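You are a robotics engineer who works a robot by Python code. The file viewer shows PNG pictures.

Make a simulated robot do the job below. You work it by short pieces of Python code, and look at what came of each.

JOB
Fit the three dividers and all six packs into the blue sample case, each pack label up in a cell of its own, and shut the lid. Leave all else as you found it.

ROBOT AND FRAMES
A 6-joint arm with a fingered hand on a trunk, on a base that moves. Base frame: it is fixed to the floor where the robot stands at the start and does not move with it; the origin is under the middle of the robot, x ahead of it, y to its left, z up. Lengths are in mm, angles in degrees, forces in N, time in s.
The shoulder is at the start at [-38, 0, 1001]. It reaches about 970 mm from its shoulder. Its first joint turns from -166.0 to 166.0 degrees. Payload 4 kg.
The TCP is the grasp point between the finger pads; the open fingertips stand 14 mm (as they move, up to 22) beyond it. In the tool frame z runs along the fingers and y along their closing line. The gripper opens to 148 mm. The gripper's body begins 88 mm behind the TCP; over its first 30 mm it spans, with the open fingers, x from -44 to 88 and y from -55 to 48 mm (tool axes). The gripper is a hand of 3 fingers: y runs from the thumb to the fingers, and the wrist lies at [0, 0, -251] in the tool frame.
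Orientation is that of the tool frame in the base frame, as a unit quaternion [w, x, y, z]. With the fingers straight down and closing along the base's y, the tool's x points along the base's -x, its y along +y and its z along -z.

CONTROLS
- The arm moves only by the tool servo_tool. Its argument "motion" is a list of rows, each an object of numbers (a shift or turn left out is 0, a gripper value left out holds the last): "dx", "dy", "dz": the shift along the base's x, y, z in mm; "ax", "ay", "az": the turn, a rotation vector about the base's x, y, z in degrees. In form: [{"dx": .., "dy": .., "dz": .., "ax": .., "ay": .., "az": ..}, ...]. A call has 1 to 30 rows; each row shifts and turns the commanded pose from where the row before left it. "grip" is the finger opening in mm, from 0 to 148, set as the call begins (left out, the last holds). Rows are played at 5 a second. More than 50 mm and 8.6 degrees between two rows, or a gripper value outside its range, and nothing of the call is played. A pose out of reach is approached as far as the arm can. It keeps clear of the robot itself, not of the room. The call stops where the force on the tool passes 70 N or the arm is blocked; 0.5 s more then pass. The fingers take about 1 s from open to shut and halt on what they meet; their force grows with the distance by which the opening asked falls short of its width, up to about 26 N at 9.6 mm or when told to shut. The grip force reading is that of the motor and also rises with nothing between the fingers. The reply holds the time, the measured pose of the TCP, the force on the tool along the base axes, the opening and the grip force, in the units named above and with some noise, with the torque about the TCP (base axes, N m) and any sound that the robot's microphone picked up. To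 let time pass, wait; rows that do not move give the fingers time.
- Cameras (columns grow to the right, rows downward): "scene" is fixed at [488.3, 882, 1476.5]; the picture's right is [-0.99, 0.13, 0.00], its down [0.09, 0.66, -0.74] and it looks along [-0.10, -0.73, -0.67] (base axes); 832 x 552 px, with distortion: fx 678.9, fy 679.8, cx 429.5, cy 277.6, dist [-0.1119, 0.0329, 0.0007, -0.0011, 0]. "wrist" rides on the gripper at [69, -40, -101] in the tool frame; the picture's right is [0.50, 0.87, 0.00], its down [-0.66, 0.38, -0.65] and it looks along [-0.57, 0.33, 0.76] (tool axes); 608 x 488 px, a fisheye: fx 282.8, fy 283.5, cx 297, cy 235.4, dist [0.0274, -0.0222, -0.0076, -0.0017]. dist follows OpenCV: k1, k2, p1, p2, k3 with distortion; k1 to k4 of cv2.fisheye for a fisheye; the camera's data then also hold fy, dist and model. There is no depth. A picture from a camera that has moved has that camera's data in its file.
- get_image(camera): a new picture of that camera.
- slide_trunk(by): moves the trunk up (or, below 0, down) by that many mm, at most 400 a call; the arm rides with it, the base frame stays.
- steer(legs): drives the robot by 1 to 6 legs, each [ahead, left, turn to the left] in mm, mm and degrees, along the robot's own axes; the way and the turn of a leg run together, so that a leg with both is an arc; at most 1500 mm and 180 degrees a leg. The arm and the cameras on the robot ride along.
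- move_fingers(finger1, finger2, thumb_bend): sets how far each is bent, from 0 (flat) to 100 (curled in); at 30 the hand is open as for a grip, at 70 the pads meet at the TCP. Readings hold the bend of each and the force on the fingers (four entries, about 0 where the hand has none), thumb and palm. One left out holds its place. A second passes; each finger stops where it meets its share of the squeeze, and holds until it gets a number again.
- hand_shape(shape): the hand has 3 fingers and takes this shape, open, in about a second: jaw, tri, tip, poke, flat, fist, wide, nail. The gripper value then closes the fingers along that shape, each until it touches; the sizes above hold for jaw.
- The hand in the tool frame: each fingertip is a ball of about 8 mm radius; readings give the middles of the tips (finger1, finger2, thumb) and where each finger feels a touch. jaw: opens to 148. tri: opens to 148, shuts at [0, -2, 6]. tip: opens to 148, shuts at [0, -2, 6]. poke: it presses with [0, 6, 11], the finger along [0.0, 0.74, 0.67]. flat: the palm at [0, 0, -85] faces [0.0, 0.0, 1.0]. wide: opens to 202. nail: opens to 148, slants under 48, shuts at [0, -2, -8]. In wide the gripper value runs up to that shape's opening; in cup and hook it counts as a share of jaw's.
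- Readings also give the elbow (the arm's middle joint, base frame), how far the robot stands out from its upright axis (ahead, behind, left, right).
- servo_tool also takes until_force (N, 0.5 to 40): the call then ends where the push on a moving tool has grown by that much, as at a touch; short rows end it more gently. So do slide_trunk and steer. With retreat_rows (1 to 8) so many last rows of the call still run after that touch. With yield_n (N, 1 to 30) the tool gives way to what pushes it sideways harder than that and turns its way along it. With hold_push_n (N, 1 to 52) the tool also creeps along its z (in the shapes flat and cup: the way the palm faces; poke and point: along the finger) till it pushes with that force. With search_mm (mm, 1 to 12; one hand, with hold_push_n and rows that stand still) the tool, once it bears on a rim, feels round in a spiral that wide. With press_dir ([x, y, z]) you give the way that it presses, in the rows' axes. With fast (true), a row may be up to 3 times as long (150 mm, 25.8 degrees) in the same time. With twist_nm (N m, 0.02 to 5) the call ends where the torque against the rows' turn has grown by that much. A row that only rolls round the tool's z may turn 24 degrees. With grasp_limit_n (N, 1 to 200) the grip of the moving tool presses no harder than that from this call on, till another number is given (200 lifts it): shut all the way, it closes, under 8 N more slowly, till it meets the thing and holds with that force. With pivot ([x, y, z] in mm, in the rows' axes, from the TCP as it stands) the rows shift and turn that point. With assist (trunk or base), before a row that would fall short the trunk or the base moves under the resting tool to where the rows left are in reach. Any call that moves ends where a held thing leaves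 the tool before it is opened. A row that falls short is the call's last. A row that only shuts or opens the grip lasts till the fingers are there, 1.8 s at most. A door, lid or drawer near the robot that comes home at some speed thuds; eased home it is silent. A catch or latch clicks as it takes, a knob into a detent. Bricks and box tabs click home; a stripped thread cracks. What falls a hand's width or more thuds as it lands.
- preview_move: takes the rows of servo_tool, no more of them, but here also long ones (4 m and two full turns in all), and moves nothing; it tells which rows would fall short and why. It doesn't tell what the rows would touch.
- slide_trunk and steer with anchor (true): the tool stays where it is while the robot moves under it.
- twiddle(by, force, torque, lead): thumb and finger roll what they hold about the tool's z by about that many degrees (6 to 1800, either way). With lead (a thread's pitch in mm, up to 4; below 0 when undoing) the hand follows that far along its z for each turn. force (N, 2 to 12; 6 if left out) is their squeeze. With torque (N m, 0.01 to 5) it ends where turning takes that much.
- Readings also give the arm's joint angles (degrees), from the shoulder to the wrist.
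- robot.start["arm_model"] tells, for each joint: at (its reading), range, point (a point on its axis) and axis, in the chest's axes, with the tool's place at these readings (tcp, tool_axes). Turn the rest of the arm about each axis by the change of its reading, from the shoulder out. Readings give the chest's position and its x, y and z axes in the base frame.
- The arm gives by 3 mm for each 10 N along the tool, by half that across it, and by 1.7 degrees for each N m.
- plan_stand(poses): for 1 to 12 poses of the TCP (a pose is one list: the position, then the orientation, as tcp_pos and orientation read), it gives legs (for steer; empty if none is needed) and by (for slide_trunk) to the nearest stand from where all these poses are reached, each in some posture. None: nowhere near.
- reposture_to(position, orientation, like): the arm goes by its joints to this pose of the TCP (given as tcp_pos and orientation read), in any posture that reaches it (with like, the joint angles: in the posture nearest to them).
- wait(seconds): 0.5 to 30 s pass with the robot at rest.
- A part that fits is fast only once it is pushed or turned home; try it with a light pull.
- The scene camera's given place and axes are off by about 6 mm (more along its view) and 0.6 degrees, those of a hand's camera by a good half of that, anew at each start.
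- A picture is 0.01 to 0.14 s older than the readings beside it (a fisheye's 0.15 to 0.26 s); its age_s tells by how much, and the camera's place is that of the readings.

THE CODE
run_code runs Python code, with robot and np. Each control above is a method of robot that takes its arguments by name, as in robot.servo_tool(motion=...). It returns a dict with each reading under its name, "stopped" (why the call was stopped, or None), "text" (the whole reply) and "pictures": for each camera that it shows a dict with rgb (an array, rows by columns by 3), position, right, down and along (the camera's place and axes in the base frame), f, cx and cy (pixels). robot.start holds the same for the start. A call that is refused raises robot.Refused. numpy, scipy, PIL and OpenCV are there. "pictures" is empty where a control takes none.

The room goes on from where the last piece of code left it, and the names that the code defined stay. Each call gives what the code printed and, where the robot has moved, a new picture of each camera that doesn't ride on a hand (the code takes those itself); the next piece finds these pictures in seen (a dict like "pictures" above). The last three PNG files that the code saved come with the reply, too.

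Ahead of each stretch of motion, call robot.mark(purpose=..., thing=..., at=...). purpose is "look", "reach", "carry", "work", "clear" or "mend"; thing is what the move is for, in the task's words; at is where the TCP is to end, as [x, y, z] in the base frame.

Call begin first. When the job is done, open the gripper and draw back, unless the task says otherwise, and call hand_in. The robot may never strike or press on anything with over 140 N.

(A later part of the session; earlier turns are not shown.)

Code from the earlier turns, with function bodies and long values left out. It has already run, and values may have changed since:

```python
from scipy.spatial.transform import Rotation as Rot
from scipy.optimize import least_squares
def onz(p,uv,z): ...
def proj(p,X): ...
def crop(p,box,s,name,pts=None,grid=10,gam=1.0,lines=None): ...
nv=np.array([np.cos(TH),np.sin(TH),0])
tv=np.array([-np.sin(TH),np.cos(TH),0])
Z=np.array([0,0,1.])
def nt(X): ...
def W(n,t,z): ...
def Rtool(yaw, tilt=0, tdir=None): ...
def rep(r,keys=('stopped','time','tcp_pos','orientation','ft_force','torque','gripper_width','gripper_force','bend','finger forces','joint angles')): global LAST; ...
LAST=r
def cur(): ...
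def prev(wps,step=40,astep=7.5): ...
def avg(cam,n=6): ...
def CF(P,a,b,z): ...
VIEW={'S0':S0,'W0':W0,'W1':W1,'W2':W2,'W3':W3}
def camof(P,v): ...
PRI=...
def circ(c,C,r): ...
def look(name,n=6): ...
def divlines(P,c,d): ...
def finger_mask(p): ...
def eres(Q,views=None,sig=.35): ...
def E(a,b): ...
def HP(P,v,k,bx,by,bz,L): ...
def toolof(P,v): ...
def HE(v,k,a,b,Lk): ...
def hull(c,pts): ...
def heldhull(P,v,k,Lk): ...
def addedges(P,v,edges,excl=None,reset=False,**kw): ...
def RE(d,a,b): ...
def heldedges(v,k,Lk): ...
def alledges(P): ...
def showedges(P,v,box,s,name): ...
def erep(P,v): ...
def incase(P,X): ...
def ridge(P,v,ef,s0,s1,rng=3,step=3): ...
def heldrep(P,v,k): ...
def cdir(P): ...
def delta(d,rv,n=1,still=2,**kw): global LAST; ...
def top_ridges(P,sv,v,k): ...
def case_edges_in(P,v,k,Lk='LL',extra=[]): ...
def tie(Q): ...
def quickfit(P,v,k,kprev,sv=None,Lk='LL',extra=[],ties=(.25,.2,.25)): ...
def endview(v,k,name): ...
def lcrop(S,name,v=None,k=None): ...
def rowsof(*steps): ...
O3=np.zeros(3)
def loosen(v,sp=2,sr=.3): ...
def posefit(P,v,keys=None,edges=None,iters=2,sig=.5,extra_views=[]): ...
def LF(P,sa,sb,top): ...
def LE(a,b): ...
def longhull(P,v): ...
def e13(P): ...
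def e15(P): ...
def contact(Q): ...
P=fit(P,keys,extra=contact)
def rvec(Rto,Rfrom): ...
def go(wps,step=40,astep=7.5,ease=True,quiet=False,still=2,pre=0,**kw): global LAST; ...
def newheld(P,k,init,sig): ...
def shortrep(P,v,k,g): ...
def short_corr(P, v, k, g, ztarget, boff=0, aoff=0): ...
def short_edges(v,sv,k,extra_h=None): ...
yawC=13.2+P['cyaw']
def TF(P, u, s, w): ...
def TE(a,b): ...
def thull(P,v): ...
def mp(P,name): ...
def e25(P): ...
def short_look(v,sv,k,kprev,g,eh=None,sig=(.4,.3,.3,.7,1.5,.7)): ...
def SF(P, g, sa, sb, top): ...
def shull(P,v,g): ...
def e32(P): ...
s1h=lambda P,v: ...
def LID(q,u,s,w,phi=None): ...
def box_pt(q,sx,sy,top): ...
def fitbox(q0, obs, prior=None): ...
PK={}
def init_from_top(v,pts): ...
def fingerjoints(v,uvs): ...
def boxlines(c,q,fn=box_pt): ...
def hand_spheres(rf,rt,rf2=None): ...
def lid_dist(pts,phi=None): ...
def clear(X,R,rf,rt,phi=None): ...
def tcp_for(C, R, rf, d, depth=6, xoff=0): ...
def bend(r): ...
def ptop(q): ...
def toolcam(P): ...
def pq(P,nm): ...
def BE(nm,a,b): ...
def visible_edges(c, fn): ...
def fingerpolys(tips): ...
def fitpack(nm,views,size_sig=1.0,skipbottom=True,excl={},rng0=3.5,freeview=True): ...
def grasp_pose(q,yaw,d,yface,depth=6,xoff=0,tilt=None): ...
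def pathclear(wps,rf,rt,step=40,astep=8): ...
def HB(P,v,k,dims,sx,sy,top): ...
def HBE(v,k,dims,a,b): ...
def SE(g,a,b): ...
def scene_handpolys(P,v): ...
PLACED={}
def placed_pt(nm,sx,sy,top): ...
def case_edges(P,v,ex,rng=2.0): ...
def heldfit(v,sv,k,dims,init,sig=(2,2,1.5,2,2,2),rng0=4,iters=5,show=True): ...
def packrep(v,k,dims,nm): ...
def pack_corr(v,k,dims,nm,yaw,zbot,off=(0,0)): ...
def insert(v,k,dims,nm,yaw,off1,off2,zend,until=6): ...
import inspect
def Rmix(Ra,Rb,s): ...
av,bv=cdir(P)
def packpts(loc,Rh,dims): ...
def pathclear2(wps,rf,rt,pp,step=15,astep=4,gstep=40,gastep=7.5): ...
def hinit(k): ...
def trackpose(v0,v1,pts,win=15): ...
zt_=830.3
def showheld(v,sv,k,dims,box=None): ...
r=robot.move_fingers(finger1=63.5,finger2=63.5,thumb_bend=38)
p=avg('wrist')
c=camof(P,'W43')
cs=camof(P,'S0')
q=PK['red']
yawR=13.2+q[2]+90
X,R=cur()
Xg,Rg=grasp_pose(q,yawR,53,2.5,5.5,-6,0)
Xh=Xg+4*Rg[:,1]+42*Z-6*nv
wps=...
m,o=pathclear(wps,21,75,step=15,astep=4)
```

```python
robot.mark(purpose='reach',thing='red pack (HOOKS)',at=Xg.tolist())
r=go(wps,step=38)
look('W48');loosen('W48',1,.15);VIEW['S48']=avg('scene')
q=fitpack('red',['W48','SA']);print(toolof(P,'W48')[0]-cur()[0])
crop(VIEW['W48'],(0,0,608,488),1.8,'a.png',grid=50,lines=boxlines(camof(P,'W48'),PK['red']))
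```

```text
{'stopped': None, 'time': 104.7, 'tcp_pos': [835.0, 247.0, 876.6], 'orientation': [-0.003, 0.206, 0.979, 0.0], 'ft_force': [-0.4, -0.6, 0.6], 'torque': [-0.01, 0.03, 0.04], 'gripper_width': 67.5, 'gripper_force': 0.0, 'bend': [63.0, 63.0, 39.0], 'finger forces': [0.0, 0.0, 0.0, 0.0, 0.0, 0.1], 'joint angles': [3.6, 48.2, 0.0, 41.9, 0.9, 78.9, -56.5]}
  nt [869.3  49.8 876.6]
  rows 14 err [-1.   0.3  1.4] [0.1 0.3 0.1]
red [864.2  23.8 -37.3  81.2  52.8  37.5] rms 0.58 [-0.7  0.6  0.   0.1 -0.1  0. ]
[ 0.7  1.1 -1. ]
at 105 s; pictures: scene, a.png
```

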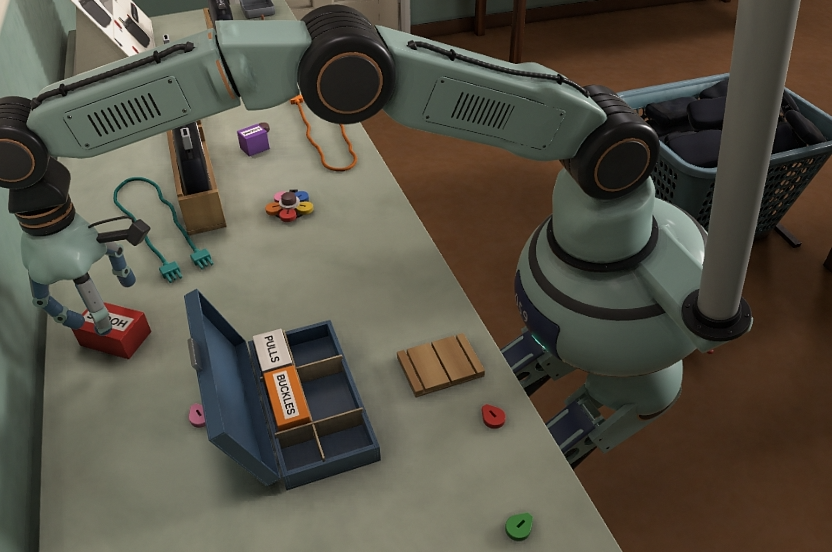

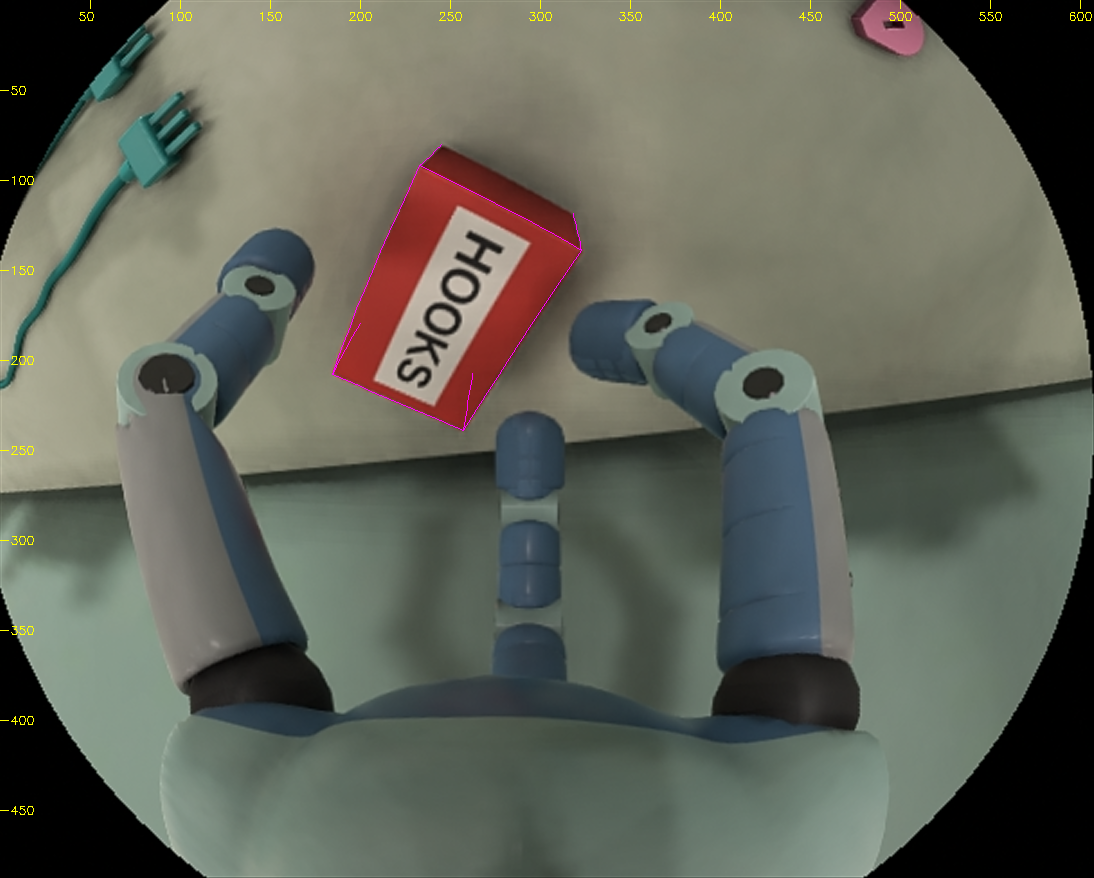

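```python
q=PK['red'].copy();q[5]=37.0
Xg,Rg=grasp_pose(q,13.2+q[2]+90,52.8,2.5,6,-6,0);Xg=Xg-[0.7,1.0,0]
r=go([(Xg+4*Rg[:,1]+12*Z,Rg),(Xg+0.7*Rg[:,1],Rg)],step=16,still=0,until_force=8)
if not r['stopped']:
    r=robot.move_fingers(finger1=66.5,finger2=66.5,thumb_bend=44.5);rep(r);print(r['fingertips'],r.get('touch'))
    r=robot.move_fingers(thumb_bend=58);rep(r);print(r['fingertips'],r.get('touch'))
look('W49');loosen('W49',1,.15)
crop(VIEW['W49'],(0,0,608,488),1.8,'a.png',grid=50)
```

```text
{'stopped': None, 'time': 106.9, 'tcp_pos': [840.0, 244.5, 830.8], 'orientation': [0.001, 0.211, 0.978, 0.001], 'ft_force': [0.2, 0.3, -0.3], 'torque': [0.05, -0.03, 0.01], 'gripper_width': 67.5, 'gripper_force': 0.1, 'bend': [63.0, 63.0, 39.0], 'finger forces': [0.0, 0.1, 0.0, 0.0, 0.0, 0.0], 'joint angles': [3.8, 50.7, 0.0, 44.6, 0.8, 73.4, -56.2]}
  nt [873.6  46.2 830.8]
  rows 4 err [ 0.2  0.1 -1.6] [ 0.1 -0.1 -0.3]
{'stopped': None, 'time': 108.2, 'tcp_pos': [840.0, 244.6, 830.9], 'orientation': [0.001, 0.211, 0.978, 0.001], 'ft_force': [-0.2, 0.3, 0.0], 'torque': [0.04, 0.01, 0.03], 'gripper_width': 51.3, 'gripper_force': 6.5, 'bend': [66.0, 66.0, 45.0], 'finger forces': [2.8, 3.3, 0.0, 0.1, 6.3, 0.1], 'joint angles': [3.8, 50.7, 0.0, 44.6, 0.9, 73.4, -56.2]}
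  nt [873.7  46.3 830.9]
[[12.6, 9.5, 7.2], [-13.0, 9.1, 5.7], [-0.1, -56.2, 4.7]] [[13.5, 1.5, 5.8], [-12.6, 3.2, 5.7], [0.0, -50.5, 5.3]]
{'stopped': None, 'time': 109.1, 'tcp_pos': [840.1, 244.6, 831.0], 'orientation': [0.001, 0.211, 0.978, 0.001], 'ft_force': [0.0, 0.5, -1.1], 'torque': [0.01, -0.01, -0.04], 'gripper_width': 50.5, 'gripper_force': 9.6, 'bend': [65.0, 66.0, 45.0], 'finger forces': [4.7, 5.2, 0.0, 0.1, 9.6, 0.0], 'joint angles': [3.8, 50.6, 0.0, 44.6, 0.8, 73.3, -56.2]}
  nt [873.8  46.3 831. ]
[[15.4, 8.9, 5.9], [-11.7, 10.2, 6.8], [-0.1, -54.9, 5.3]] [[15.0, 2.8, 6.5], [-11.9, 4.2, 7.0], [0.5, -50.9, 6.1]]
at 109 s; pictures: scene, a.png
```

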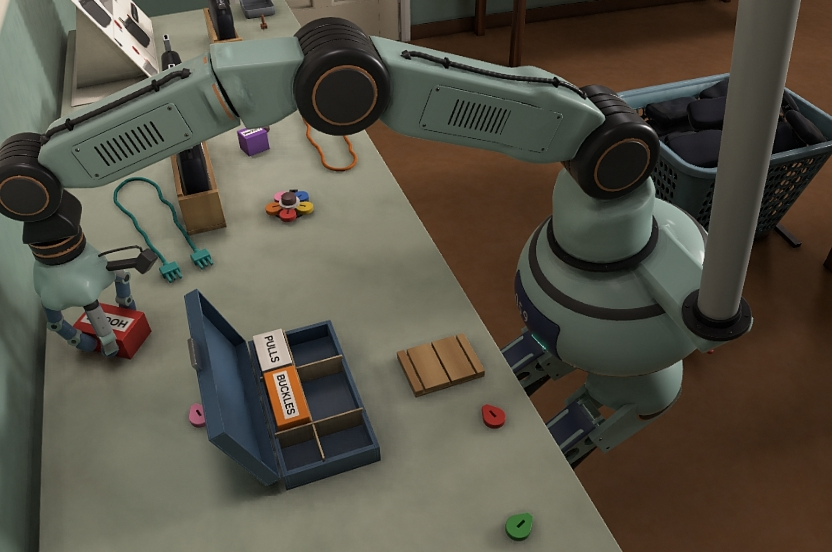

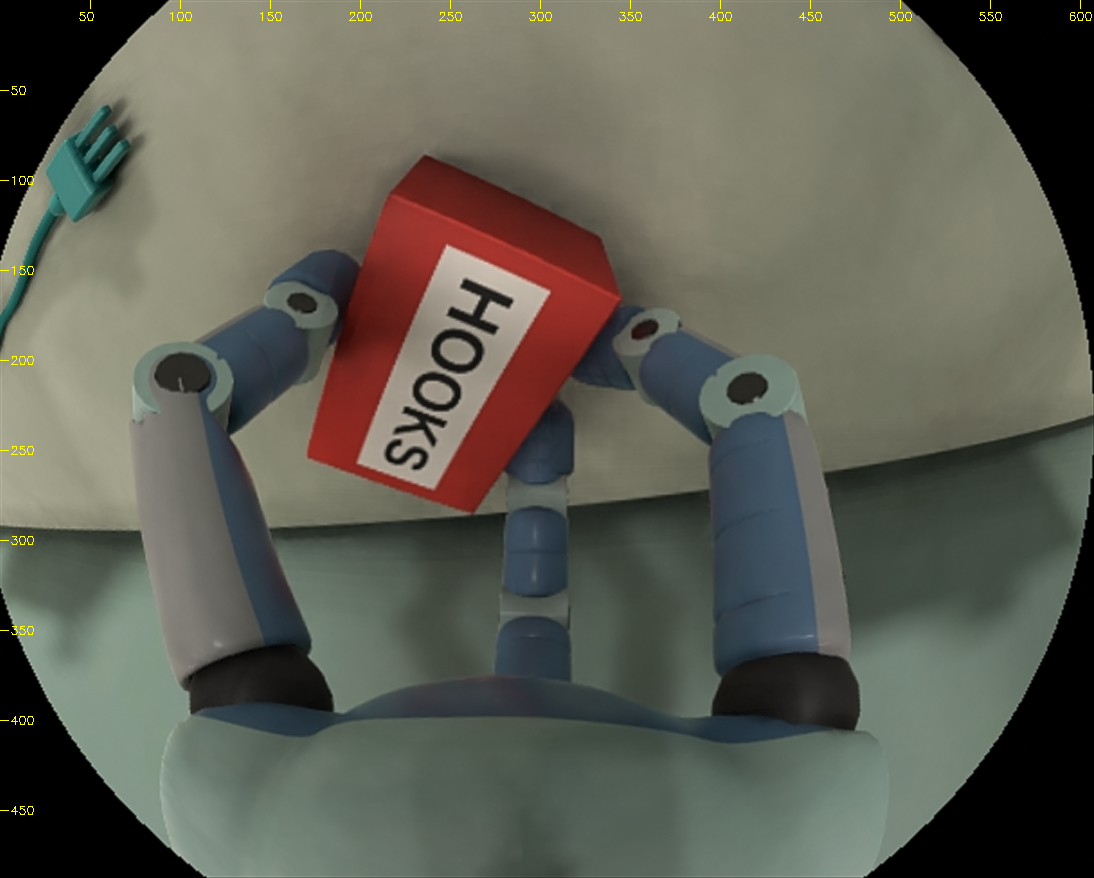

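```python
def handfit(v,k,dims,init,sig=(3,3,1,2,2,3)):
    newheld(P,k,init,sig);fp=fingerpolys(VIEW[v]['tips']);keys=[k+a for a in 'xyzrpw']
    for it in range(5):
        c=camof(P,v);fn=lambda *q:HB(P,v,k,dims,*q)
        addedges(P,v,[(HBE(v,k,dims,a,b),.08,.92) for a,b,inn in visible_edges(c,fn)],[p for i,p in enumerate(fp) if i not in(0,3)],reset=True,rng=5 if it<2 else 2,minc=4)
        def res(x):
            Q=dict(P);Q.update(zip(keys,x));return np.r_[eres(Q,[v]),[(Q[q]-PRI[q][0])/PRI[q][1] for q in keys]]
        r=least_squares(res,[P[q] for q in keys],loss='soft_l1',f_scale=1.5);P.update(zip(keys,r.x))
    print(r.x.round(2),'rms',np.sqrt(np.mean(r.fun**2)).round(2));showedges(P,v,(110,0,540,330),2.6,'a.png')
    return r.x[:3],Rot.from_euler('xyz',r.x[3:],degrees=True).as_matrix()
dR=(81.3,53,36.8)
loc,Rh=handfit('W49','pre1_',dR,(-6,-24,-1,0,0,0))
pp=packpts(loc,Rh,dR);X,R=cur()
Rp=Rtool(yawC)@Rh.T;Xp=CF(P,-21.05-1.5,9,839+36.8)-Rp@loc;print(nt(Xp),clear(Xp,Rp,15,56))
wps=[(X+28*Z-4*nv,R),(W(790,15,905),Rmix(R,Rp,.25)),(W(685,45,915),Rmix(R,Rp,.6)),(Xp+20*Z-5*av-25*bv,Rmix(R,Rp,.97)),(Xp,Rp)]
pathclear2(wps,15,56,pp);prev(wps)
```

```text
[ -5.  -22.4  -2.    0.8   0.4  -2.2] rms 0.49
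[634.7 236.7 874.1] (55.0, [14.0, 8.0, 5.0])
hand 32.9 [54.2, 61.3, 73.6, 64.6, 49.3, 35.5, 35.2, 45.4, 53.9, 58.9, 62.7, 66.7, 62.6] 
pack 49.9 [126.3, 116.1, 99.2, 83.4, 69.4, 56.3, 49.9, 54.3, 59.9, 63.0, 65.0, 66.8, 60.3]
every row is in reach
fingertips at the last pose, as now bent (base frame): [[570.0, 392.0, 868.0], [576.0, 365.0, 868.0], [510.0, 364.0, 867.0]]
at 109 s; pictures: scene, a.png
```

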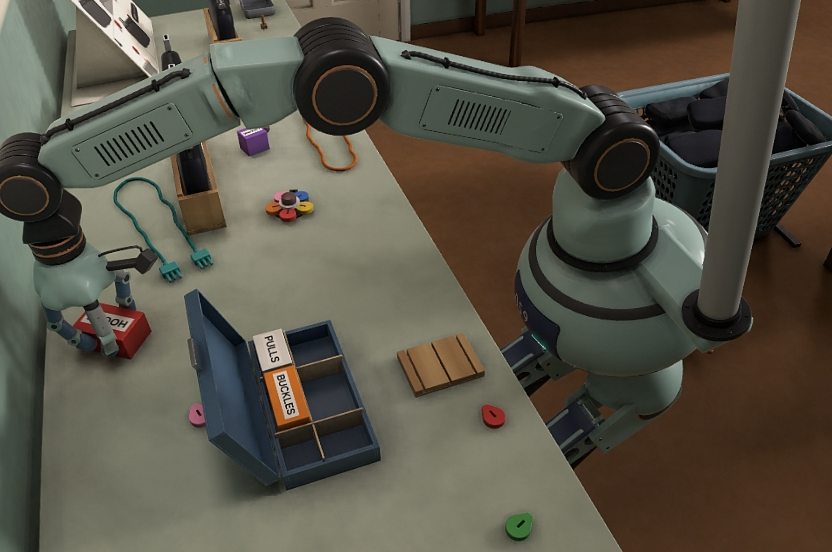

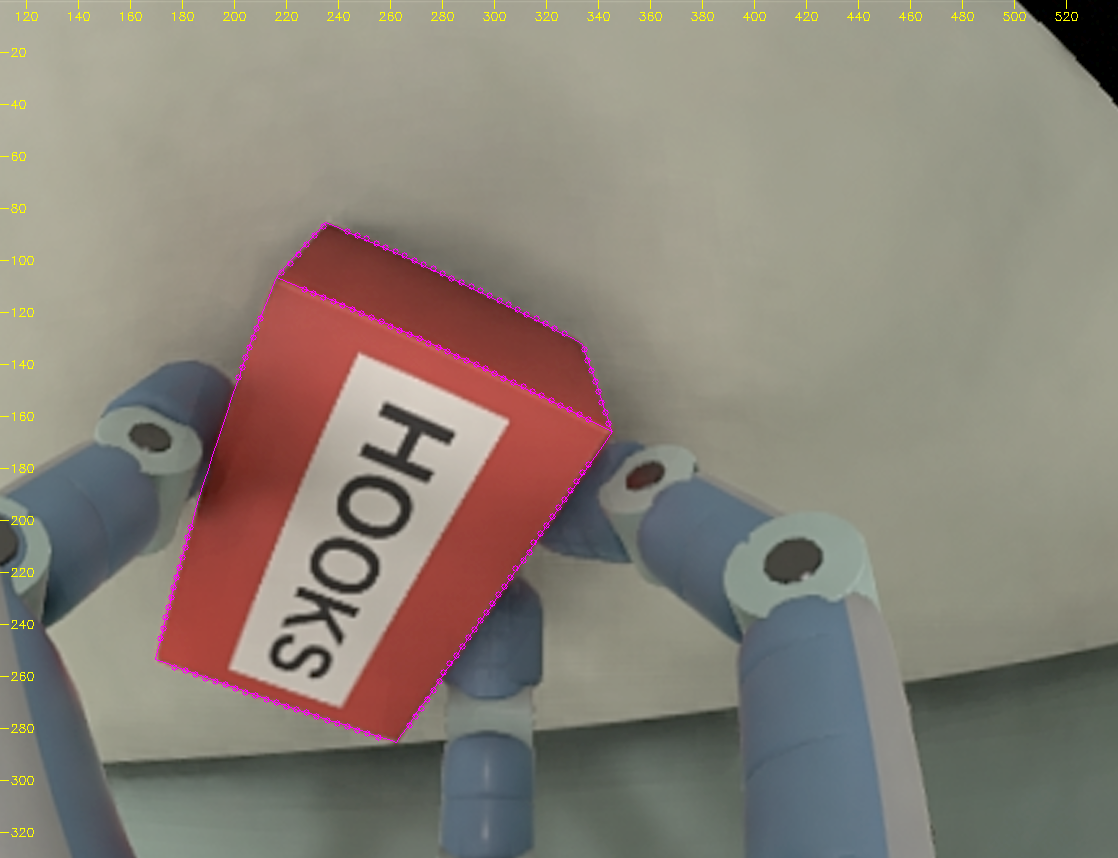

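```python
robot.mark(purpose='carry',thing='red pack (HOOKS)',at=(Xp-22*Z).tolist())
r=go(wps,step=38)
look('W50');loosen('W50',1,.15);VIEW['S50']=avg('scene')
heldfit('W50','S50','pre2_',dR,hinit('pre1_'),sig=(1,1,1,1.5,1.5,1))
packrep('W50','pre2_',dR,'red');print(pack_corr('W50','pre2_',dR,'red',0,833.5))
```

```text
{'stopped': None, 'time': 112.3, 'tcp_pos': [562.5, 376.8, 874.3], 'orientation': [0.009, 0.63, 0.777, 0.004], 'ft_force': [-0.1, 0.1, 0.0], 'torque': [0.04, -0.02, -0.04], 'gripper_width': 50.4, 'gripper_force': 9.1, 'bend': [65.0, 66.0, 45.0], 'finger forces': [4.6, 4.8, 0.1, 0.1, 9.3, 0.0], 'joint angles': [-20.0, 13.3, 0.0, 107.6, -6.2, 48.0, 25.2]}
  nt [633.7 238.4 874.3]
  rows 15 err [-1.4  1.4  0.2] [-0.1 -0.2  0.2]
{'W50d0': 0.83, 'W50d1': -0.71, 'W50d2': -0.29, 'W50d3': -0.04, 'W50d4': -0.23, 'W50d5': 0.04, 'pre2_x': -5.08, 'pre2_y': -23.14, 'pre2_z': -2.29, 'pre2_r': 1.04, 'pre2_p': 0.83, 'pre2_w': -2.3} rms 0.61
gaps front/back/right/left [-1.3  4.5  2.9  0.1] bottom z [840.3 840.  840.5 840.2] top-bot [ 0.2 -0.1 36.8] top z 877.1
(array([ 3. , -0.7, -6.6]), array([-0. , -0.3, -0.1]))
at 112 s; pictures: scene, a.png, b.png
```

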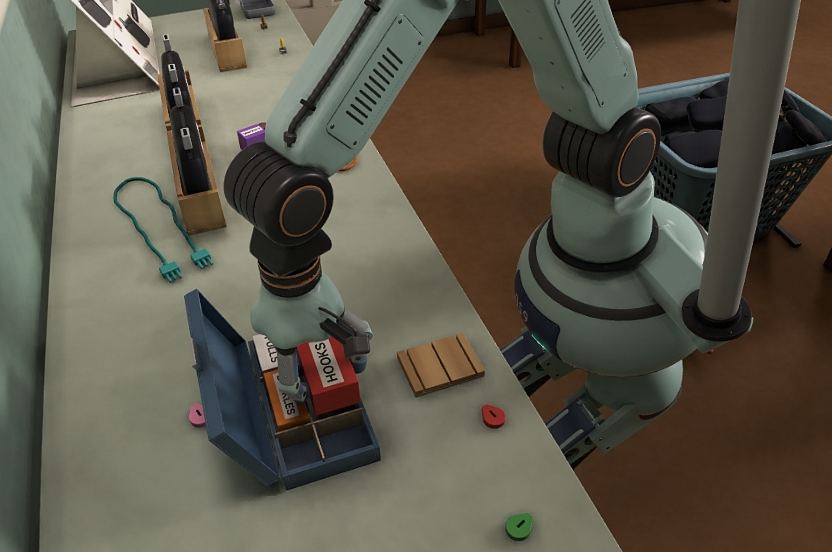

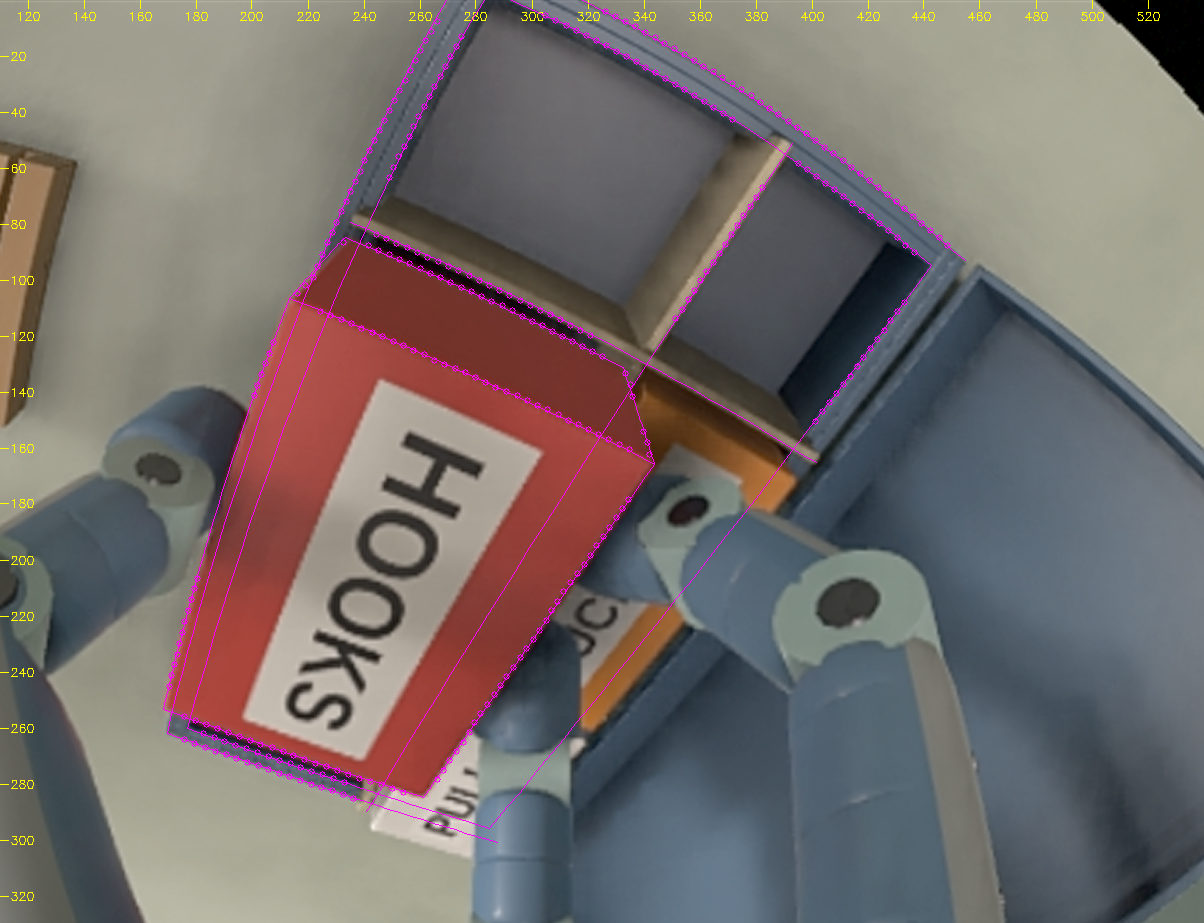

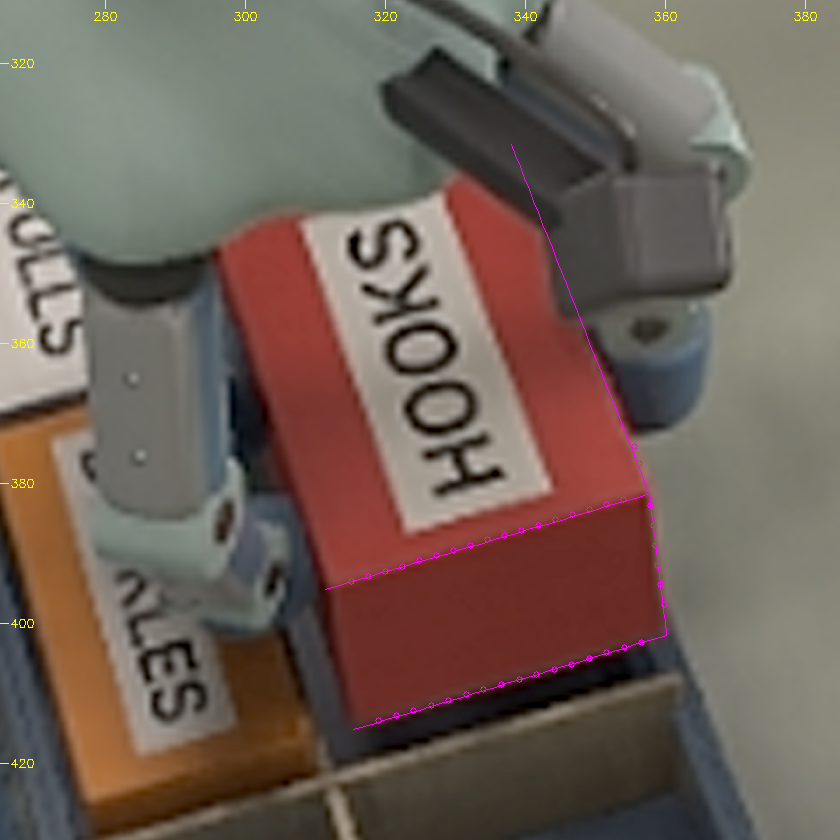

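```python
d1,rv=pack_corr('W50','pre2_',dR,'red',0,832.8,(-1.3,0))
r=robot.servo_tool(motion=rowsof((d1,O3,1))+[{'dz':0}]*2,until_force=5);rep(r)
look('W51');loosen('W51',1,.15);VIEW['S51']=avg('scene')
ptsL=[mp(P,'ot_BL'),mp(P,'it_BL'),CF(P,P['ga'],P['gb2'],zt_),CF(P,-53,P['gb2'],zt_),CF(P,53,P['gb2'],zt_),CF(P,P['ga'],103,zt_),placed_pt('white',-1,-1,1),placed_pt('orange',1,1,1)]
trackpose('W50','W51',ptsL);packrep('W51','pre2_',dR,'red');showheld('W51','S51','pre2_',dR)
```

```text
{'stopped': None, 'time': 113.1, 'tcp_pos': [564.9, 373.2, 868.2], 'orientation': [0.009, 0.63, 0.777, 0.004], 'ft_force': [0.4, 0.6, -1.6], 'torque': [0.05, -0.07, -0.01], 'gripper_width': 50.4, 'gripper_force': 9.3, 'bend': [65.0, 66.0, 45.0], 'finger forces': [4.7, 4.8, 0.1, 0.0, 9.4, 0.0], 'joint angles': [-19.5, 14.1, 0.0, 107.8, -6.1, 46.9, 24.7]}
  nt [635.2 234.3 868.2]
[[454.5  93.    0.2   0.8  -0.   -0.3   1. ]
 [442.6  94.7   0.3   0.3  -0.1   0.2   1. ]
 [340.5 127.6   0.3   0.5  -0.   -0.    1. ]
 [233.5  76.5   0.6   0.7  -0.1  -0.2   1. ]
 [403.7 164.8   0.3   0.4  -0.    0.    1. ]
 [393.2  47.9   0.1   0.4   0.2   0.2   1. ]
 [242.6 294.2   0.1   0.2   0.2   0.    1. ]
 [398.  169.6   0.3   0.4  -0.    0.    1. ]]
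[ 0.7 -0.9 -0.4 -0.  -0.2  0. ]
gaps front/back/right/left [ 0.4  2.7 -0.1  3.1] bottom z [832.8 832.5 833.  832.7] top-bot [ 0.2 -0.1 36.8] top z 869.5
at 113 s; pictures: scene, b.png, a.png
```

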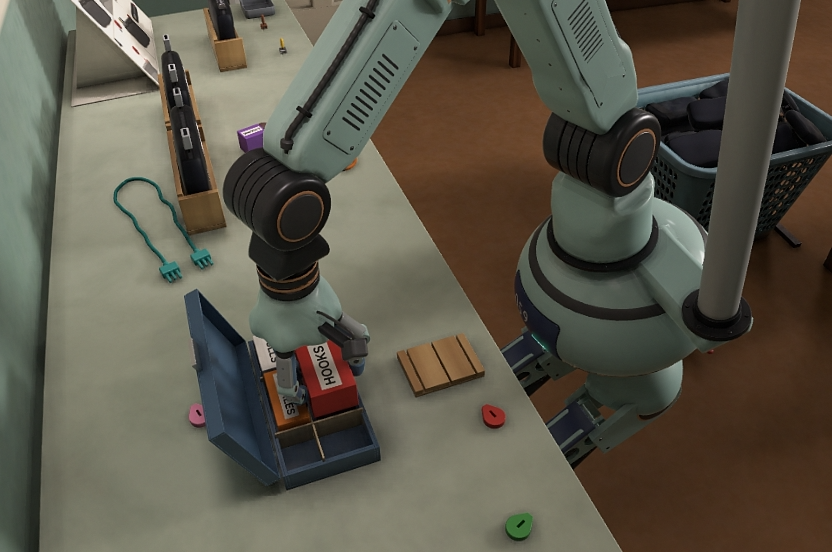

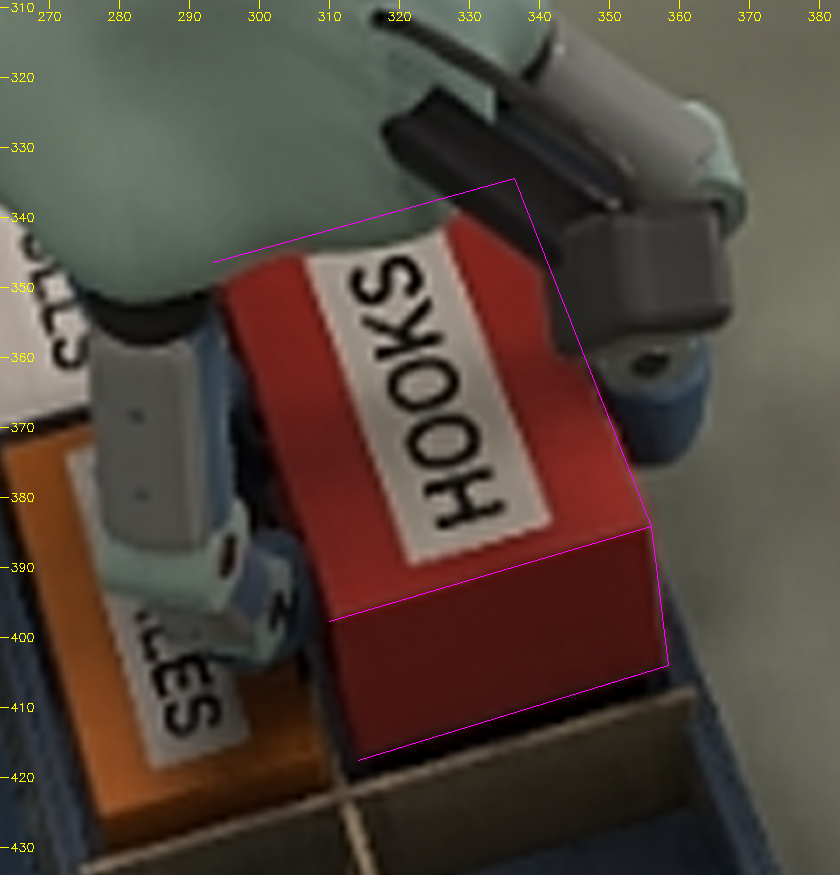

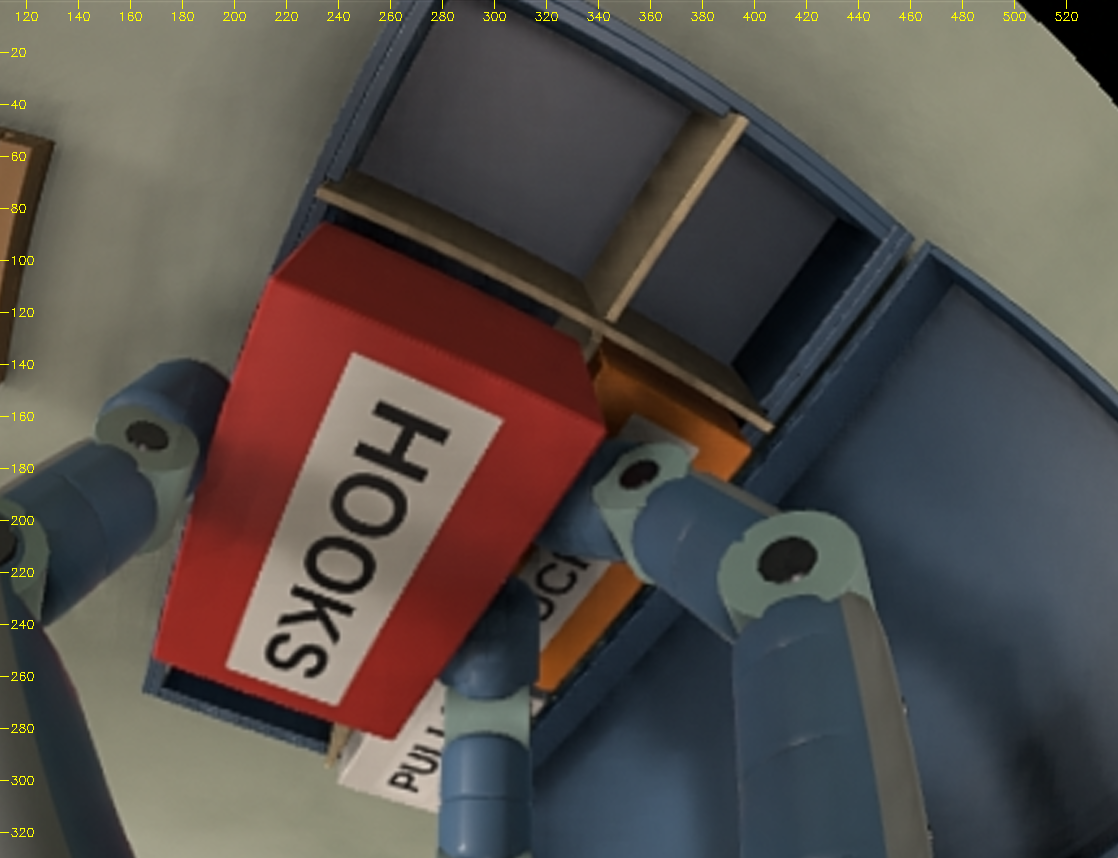

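```python
rows=rowsof((0.8*bv+0.4*av-1.5*Z,O3,1),(0.3*av-4.5*Z,O3,1),(0.8*av-9*Z,O3,2))+[{'dz':0}]*2
r=robot.servo_tool(motion=rows,until_force=4);rep(r);print(r.get('touch'))
look('W52');loosen('W52',1,.15);VIEW['S52']=avg('scene')
trackpose('W51','W52',ptsL[:6]);packrep('W52','pre2_',dR,'red');showheld('W52','S52','pre2_',dR)
```

```text
{'stopped': "stopped in row 4: the force on the tool changed by as much as was asked; the commanded pose now lies on the row's line, as far along as the tool got", 'time': 114.5, 'tcp_pos': [567.5, 375.5, 859.2], 'orientation': [0.008, 0.629, 0.777, 0.004], 'ft_force': [0.0, 0.5, 1.1], 'torque': [0.03, -0.02, -0.01], 'gripper_width': 50.5, 'gripper_force': 9.1, 'bend': [65.0, 66.0, 45.0], 'finger forces': [5.1, 4.2, 0.0, 0.0, 8.1, 0.1], 'joint angles': [-19.5, 15.2, 0.0, 108.0, -6.2, 45.6, 24.9]}
  nt [638.3 236.  859.2]
[[14.5, 3.3, 7.7], [-11.7, 3.6, 6.1], [0.1, -50.0, 6.2]]
[[461.6  91.    1.8  -1.2  -0.1  -0.2   1. ]
 [449.3  92.6   1.6  -1.6  -0.    0.1   1. ]
 [342.7 126.5   0.6  -1.4  -0.1   0.    1. ]
 [229.6  72.3  -1.3  -2.1   0.1  -0.    1. ]
 [408.6 165.8   0.9  -0.8   0.2   0.1   1. ]
 [398.4  42.7   1.3  -2.4  -0.1   0.1   1. ]]
[ 0.8 -0.9  1.4 -0.1 -0.2  0. ]
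gaps front/back/right/left [1.6 1.6 1.3 1.7] bottom z [823.4 823.2 823.8 823.6] top-bot [ 0.1 -0.2 36.8] top z 860.3
at 115 s; pictures: scene, b.png, a.png
```

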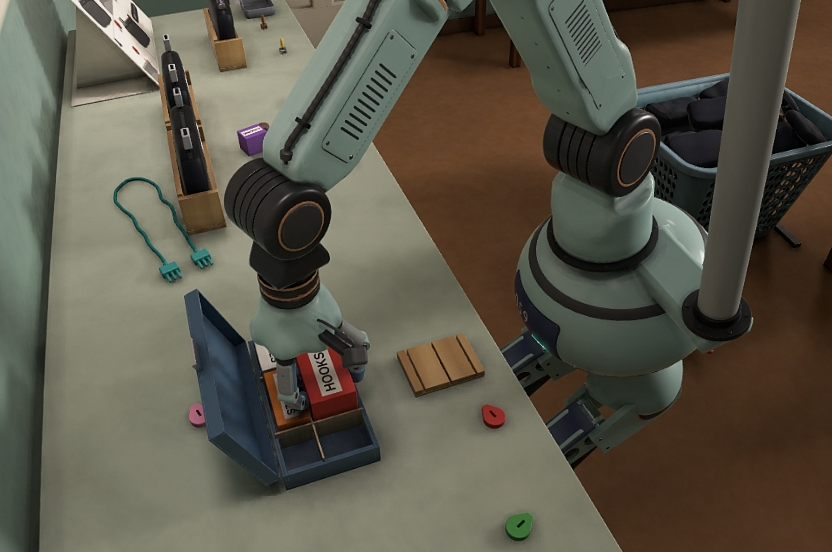

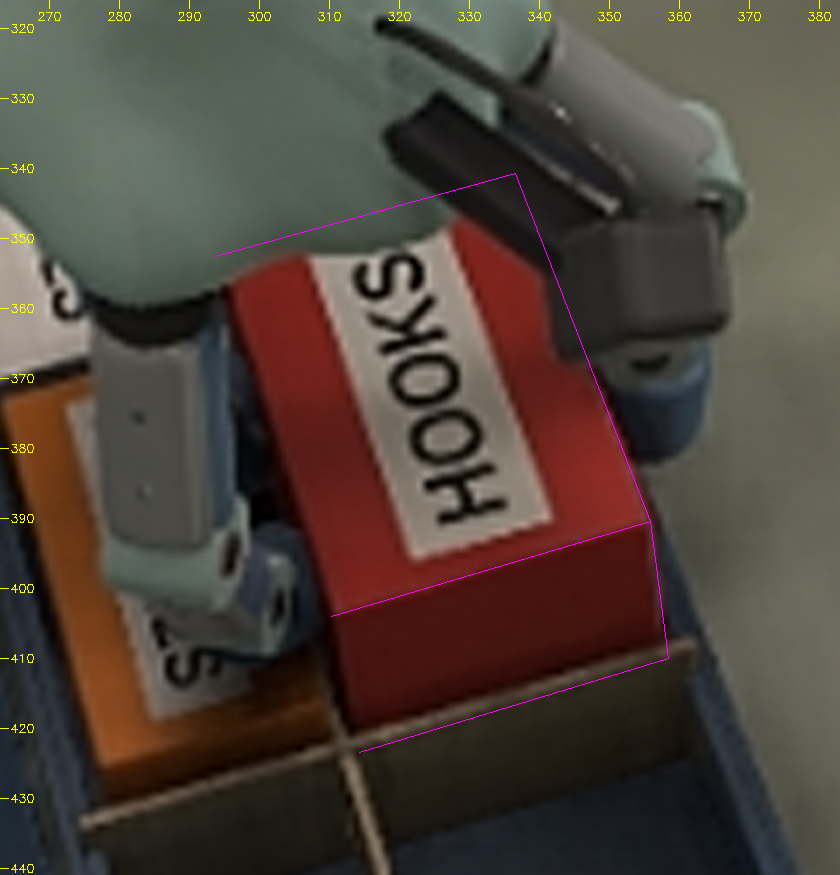

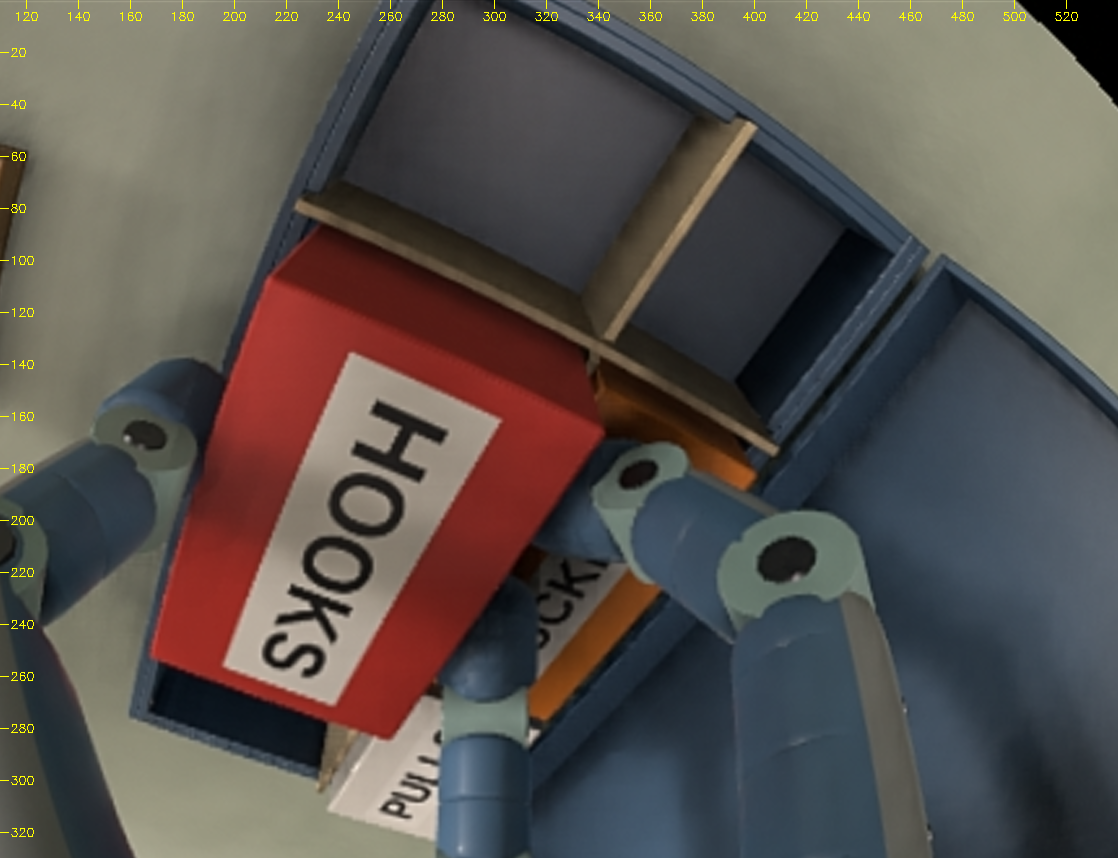

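```python
rows=rowsof((1.7*av+0.3*Z,O3,1),(-7.3*Z,O3,2))+[{'dz':0}]*2
r=robot.servo_tool(motion=rows,until_force=4);rep(r);print(r.get('touch'))
look('W53');loosen('W53',1,.15);VIEW['S53']=avg('scene')
trackpose('W52','W53',ptsL[:6]);packrep('W53','pre2_',dR,'red');showheld('W53','S53','pre2_',dR)
```

```text
{'stopped': "stopped in row 3: the force on the tool changed by as much as was asked; the commanded pose now lies on the row's line, as far along as the tool got", 'time': 115.7, 'tcp_pos': [566.6, 375.5, 857.4], 'orientation': [0.008, 0.629, 0.777, 0.004], 'ft_force': [-0.3, -0.2, 1.5], 'torque': [-0.02, -0.01, 0.02], 'gripper_width': 50.9, 'gripper_force': 8.6, 'bend': [65.0, 66.0, 45.0], 'finger forces': [5.1, 4.8, 0.1, 0.0, 7.8, 0.0], 'joint angles': [-19.4, 15.3, 0.0, 107.8, -6.2, 45.7, 24.8]}
  nt [637.4 236.2 857.4]
[[13.9, 4.0, 7.8], [-12.5, 3.3, 8.1], [0.3, -50.0, 5.6]]
[[467.   96.1  -0.6   0.4   0.1   0.1   1. ]
 [454.3  97.9  -0.3   0.6  -0.1  -0.1   1. ]
 [342.  134.1   0.2   0.5  -0.1  -0.    1. ]
 [221.7  77.5   0.7   0.6  -0.    0.    1. ]
 [411.  174.7  -0.3   0.2   0.    0.    1. ]
 [401.5  45.1  -0.2   1.    0.   -0.1   1. ]]
[ 0.6 -0.8  0.7 -0.1 -0.2  0. ]
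gaps front/back/right/left [2.2 0.9 0.8 2.2] bottom z [823.7 823.4 824.  823.7] top-bot [ 0.2 -0.1 36.8] top z 860.5
at 116 s; pictures: scene, b.png, a.png
```

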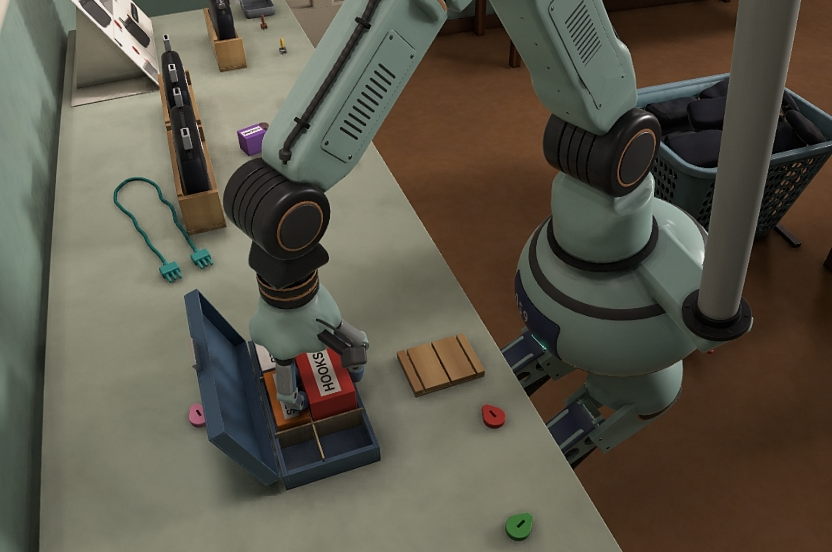

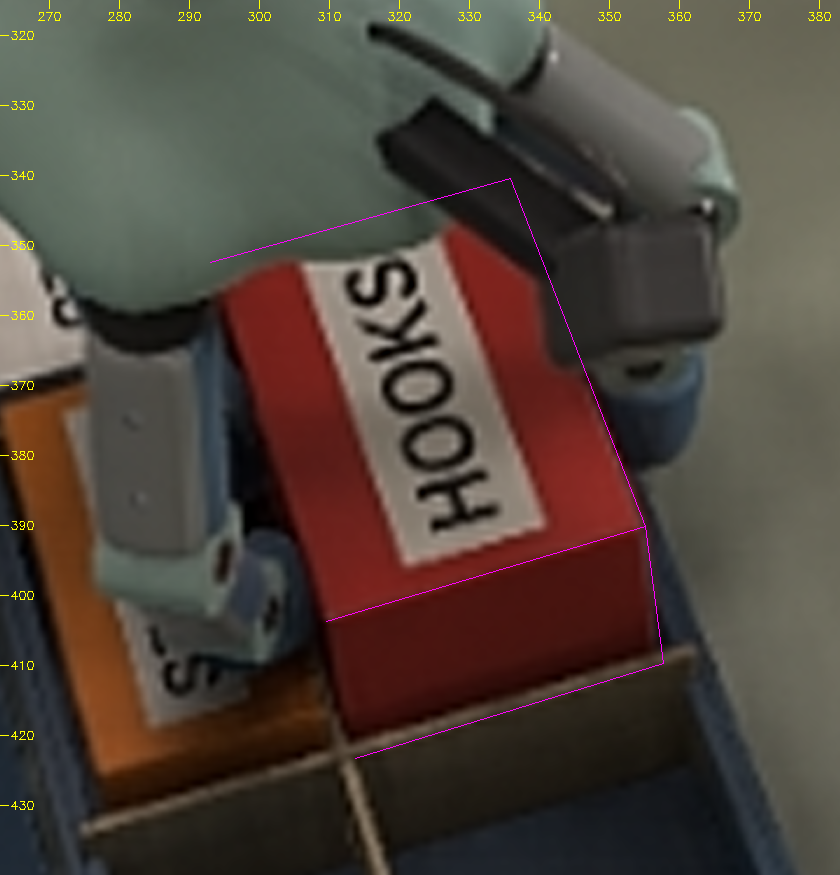

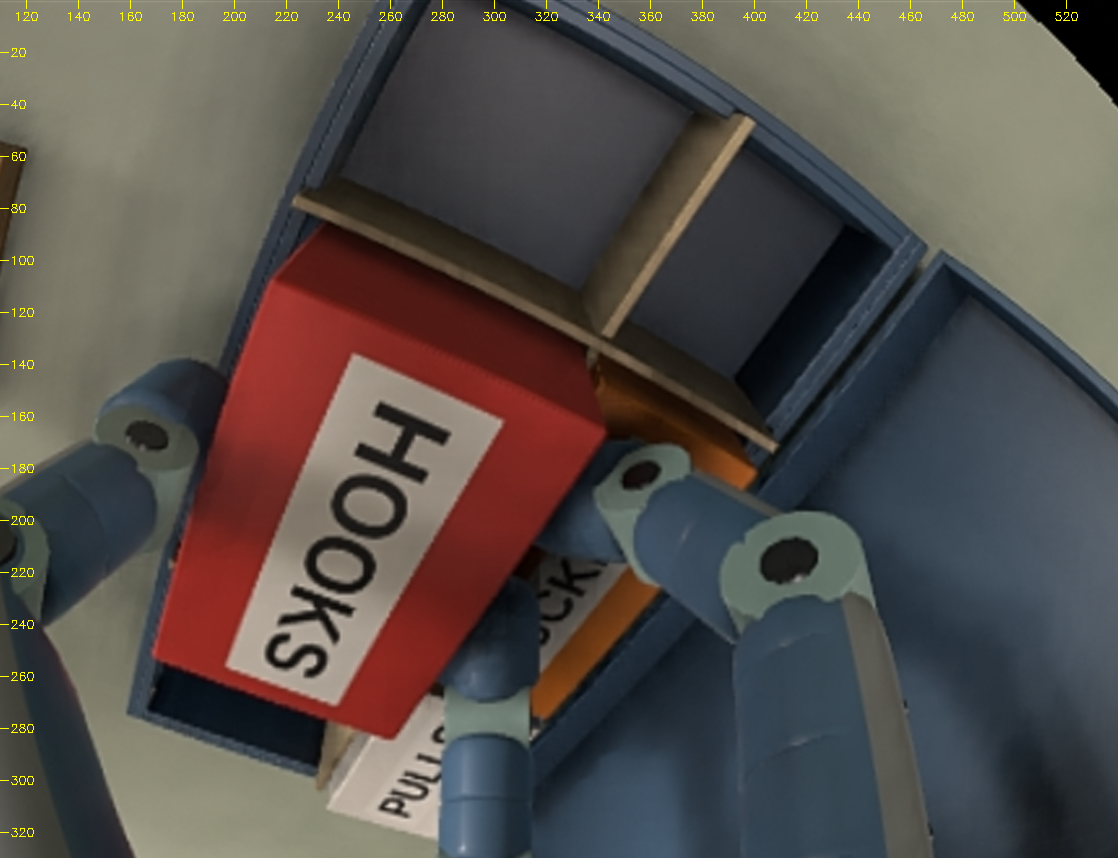

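```python
v='W53'
loc3,Rh3=handfit(v,'pre3_',dR,hinit('pre2_'),sig=(1,1,.5,1.5,1,1))
packrep(v,'pre3_',dR,'red')
c=camof(P,v);Xv,Rv=toolof(P,v)
def seg(c,A,B,n=12): return proj(c,np.array([A+(B-A)*s for s in np.linspace(0,1,n)]))
L=[seg(c,mp(P,'it_FR'),mp(P,'it_FL'),30),seg(c,HB(P,v,'pre3_',dR,-1,-1,0),HB(P,v,'pre3_',dR,1,-1,0))]
crop(VIEW[v],(190,40,280,130),10,'a.png',lines=L,gam=.6)
tips=np.array(LAST['fingertips']);Tw=Xv+tips@Rv.T;print(incase(P,Tw))
cs=camof(P,'S0');crop(VIEW['S53'],(270,370,330,430),14,'b.png',pts=proj(cs,np.array([Tw[0],Tw[0]-8*Z,[*Tw[0][:2],837]])),gam=.6)
r=robot.wait(seconds=0.5);print(r['text'][:700])
```

```text
[ -5.  -23.1  -2.5   0.9   1.3  -2. ] rms 0.91
gaps front/back/right/left [2.3 0.8 1.2 1.8] bottom z [823.5 823.3 824.5 824.3] top-bot [ 0.1 -0.4 36.8] top z 860.7
[[ 13.5  27.4 852.2]
 [ 12.7  -0.6 853.2]
 [-52.1  13.5 851.5]]
time: 116.2
tcp_pos: [566.6, 375.5, 857.4]
orientation: [0.008, 0.629, 0.777, 0.004]
ft_force: [-0.7, 0.1, 0.5]
mean force: [-0.52, -0.07, 0.82]
torque: [-0.02, -0.02, -0.02]
gripper_width: 50.9
gripper_force: 8.8
shape: fingers
bend: [65.0, 66.0, 45.0]
finger forces: [5.0, 4.6, 0.1, 0.0, 7.8, 0.1]
fingertips: [[15.5, 9.6, 6.2], [-12.5, 9.9, 5.5], [-0.9, -55.4, 6.3]]
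touch: [[15.3, 3.0, 7.7], [-12.4, 4.3, 7.8], [0.4, -50.0, 5.9]]
joint angles: [-19.4, 15.3, 0.0, 107.8, -6.2, 45.7, 24.8]
elbow: [339.2, 218.8, 1317.8]
trunk travel left (down, up): [-150.0, 167.0]
robot x, y, heading: [198.7, 138.4, 13.2]
stands out: [470.0, 316.0, 323.0, 260.0]
chest position: [131.1, 121.3, 1007.1]
chest axes
at 116 s; pictures: scene, a.png, b.png
```

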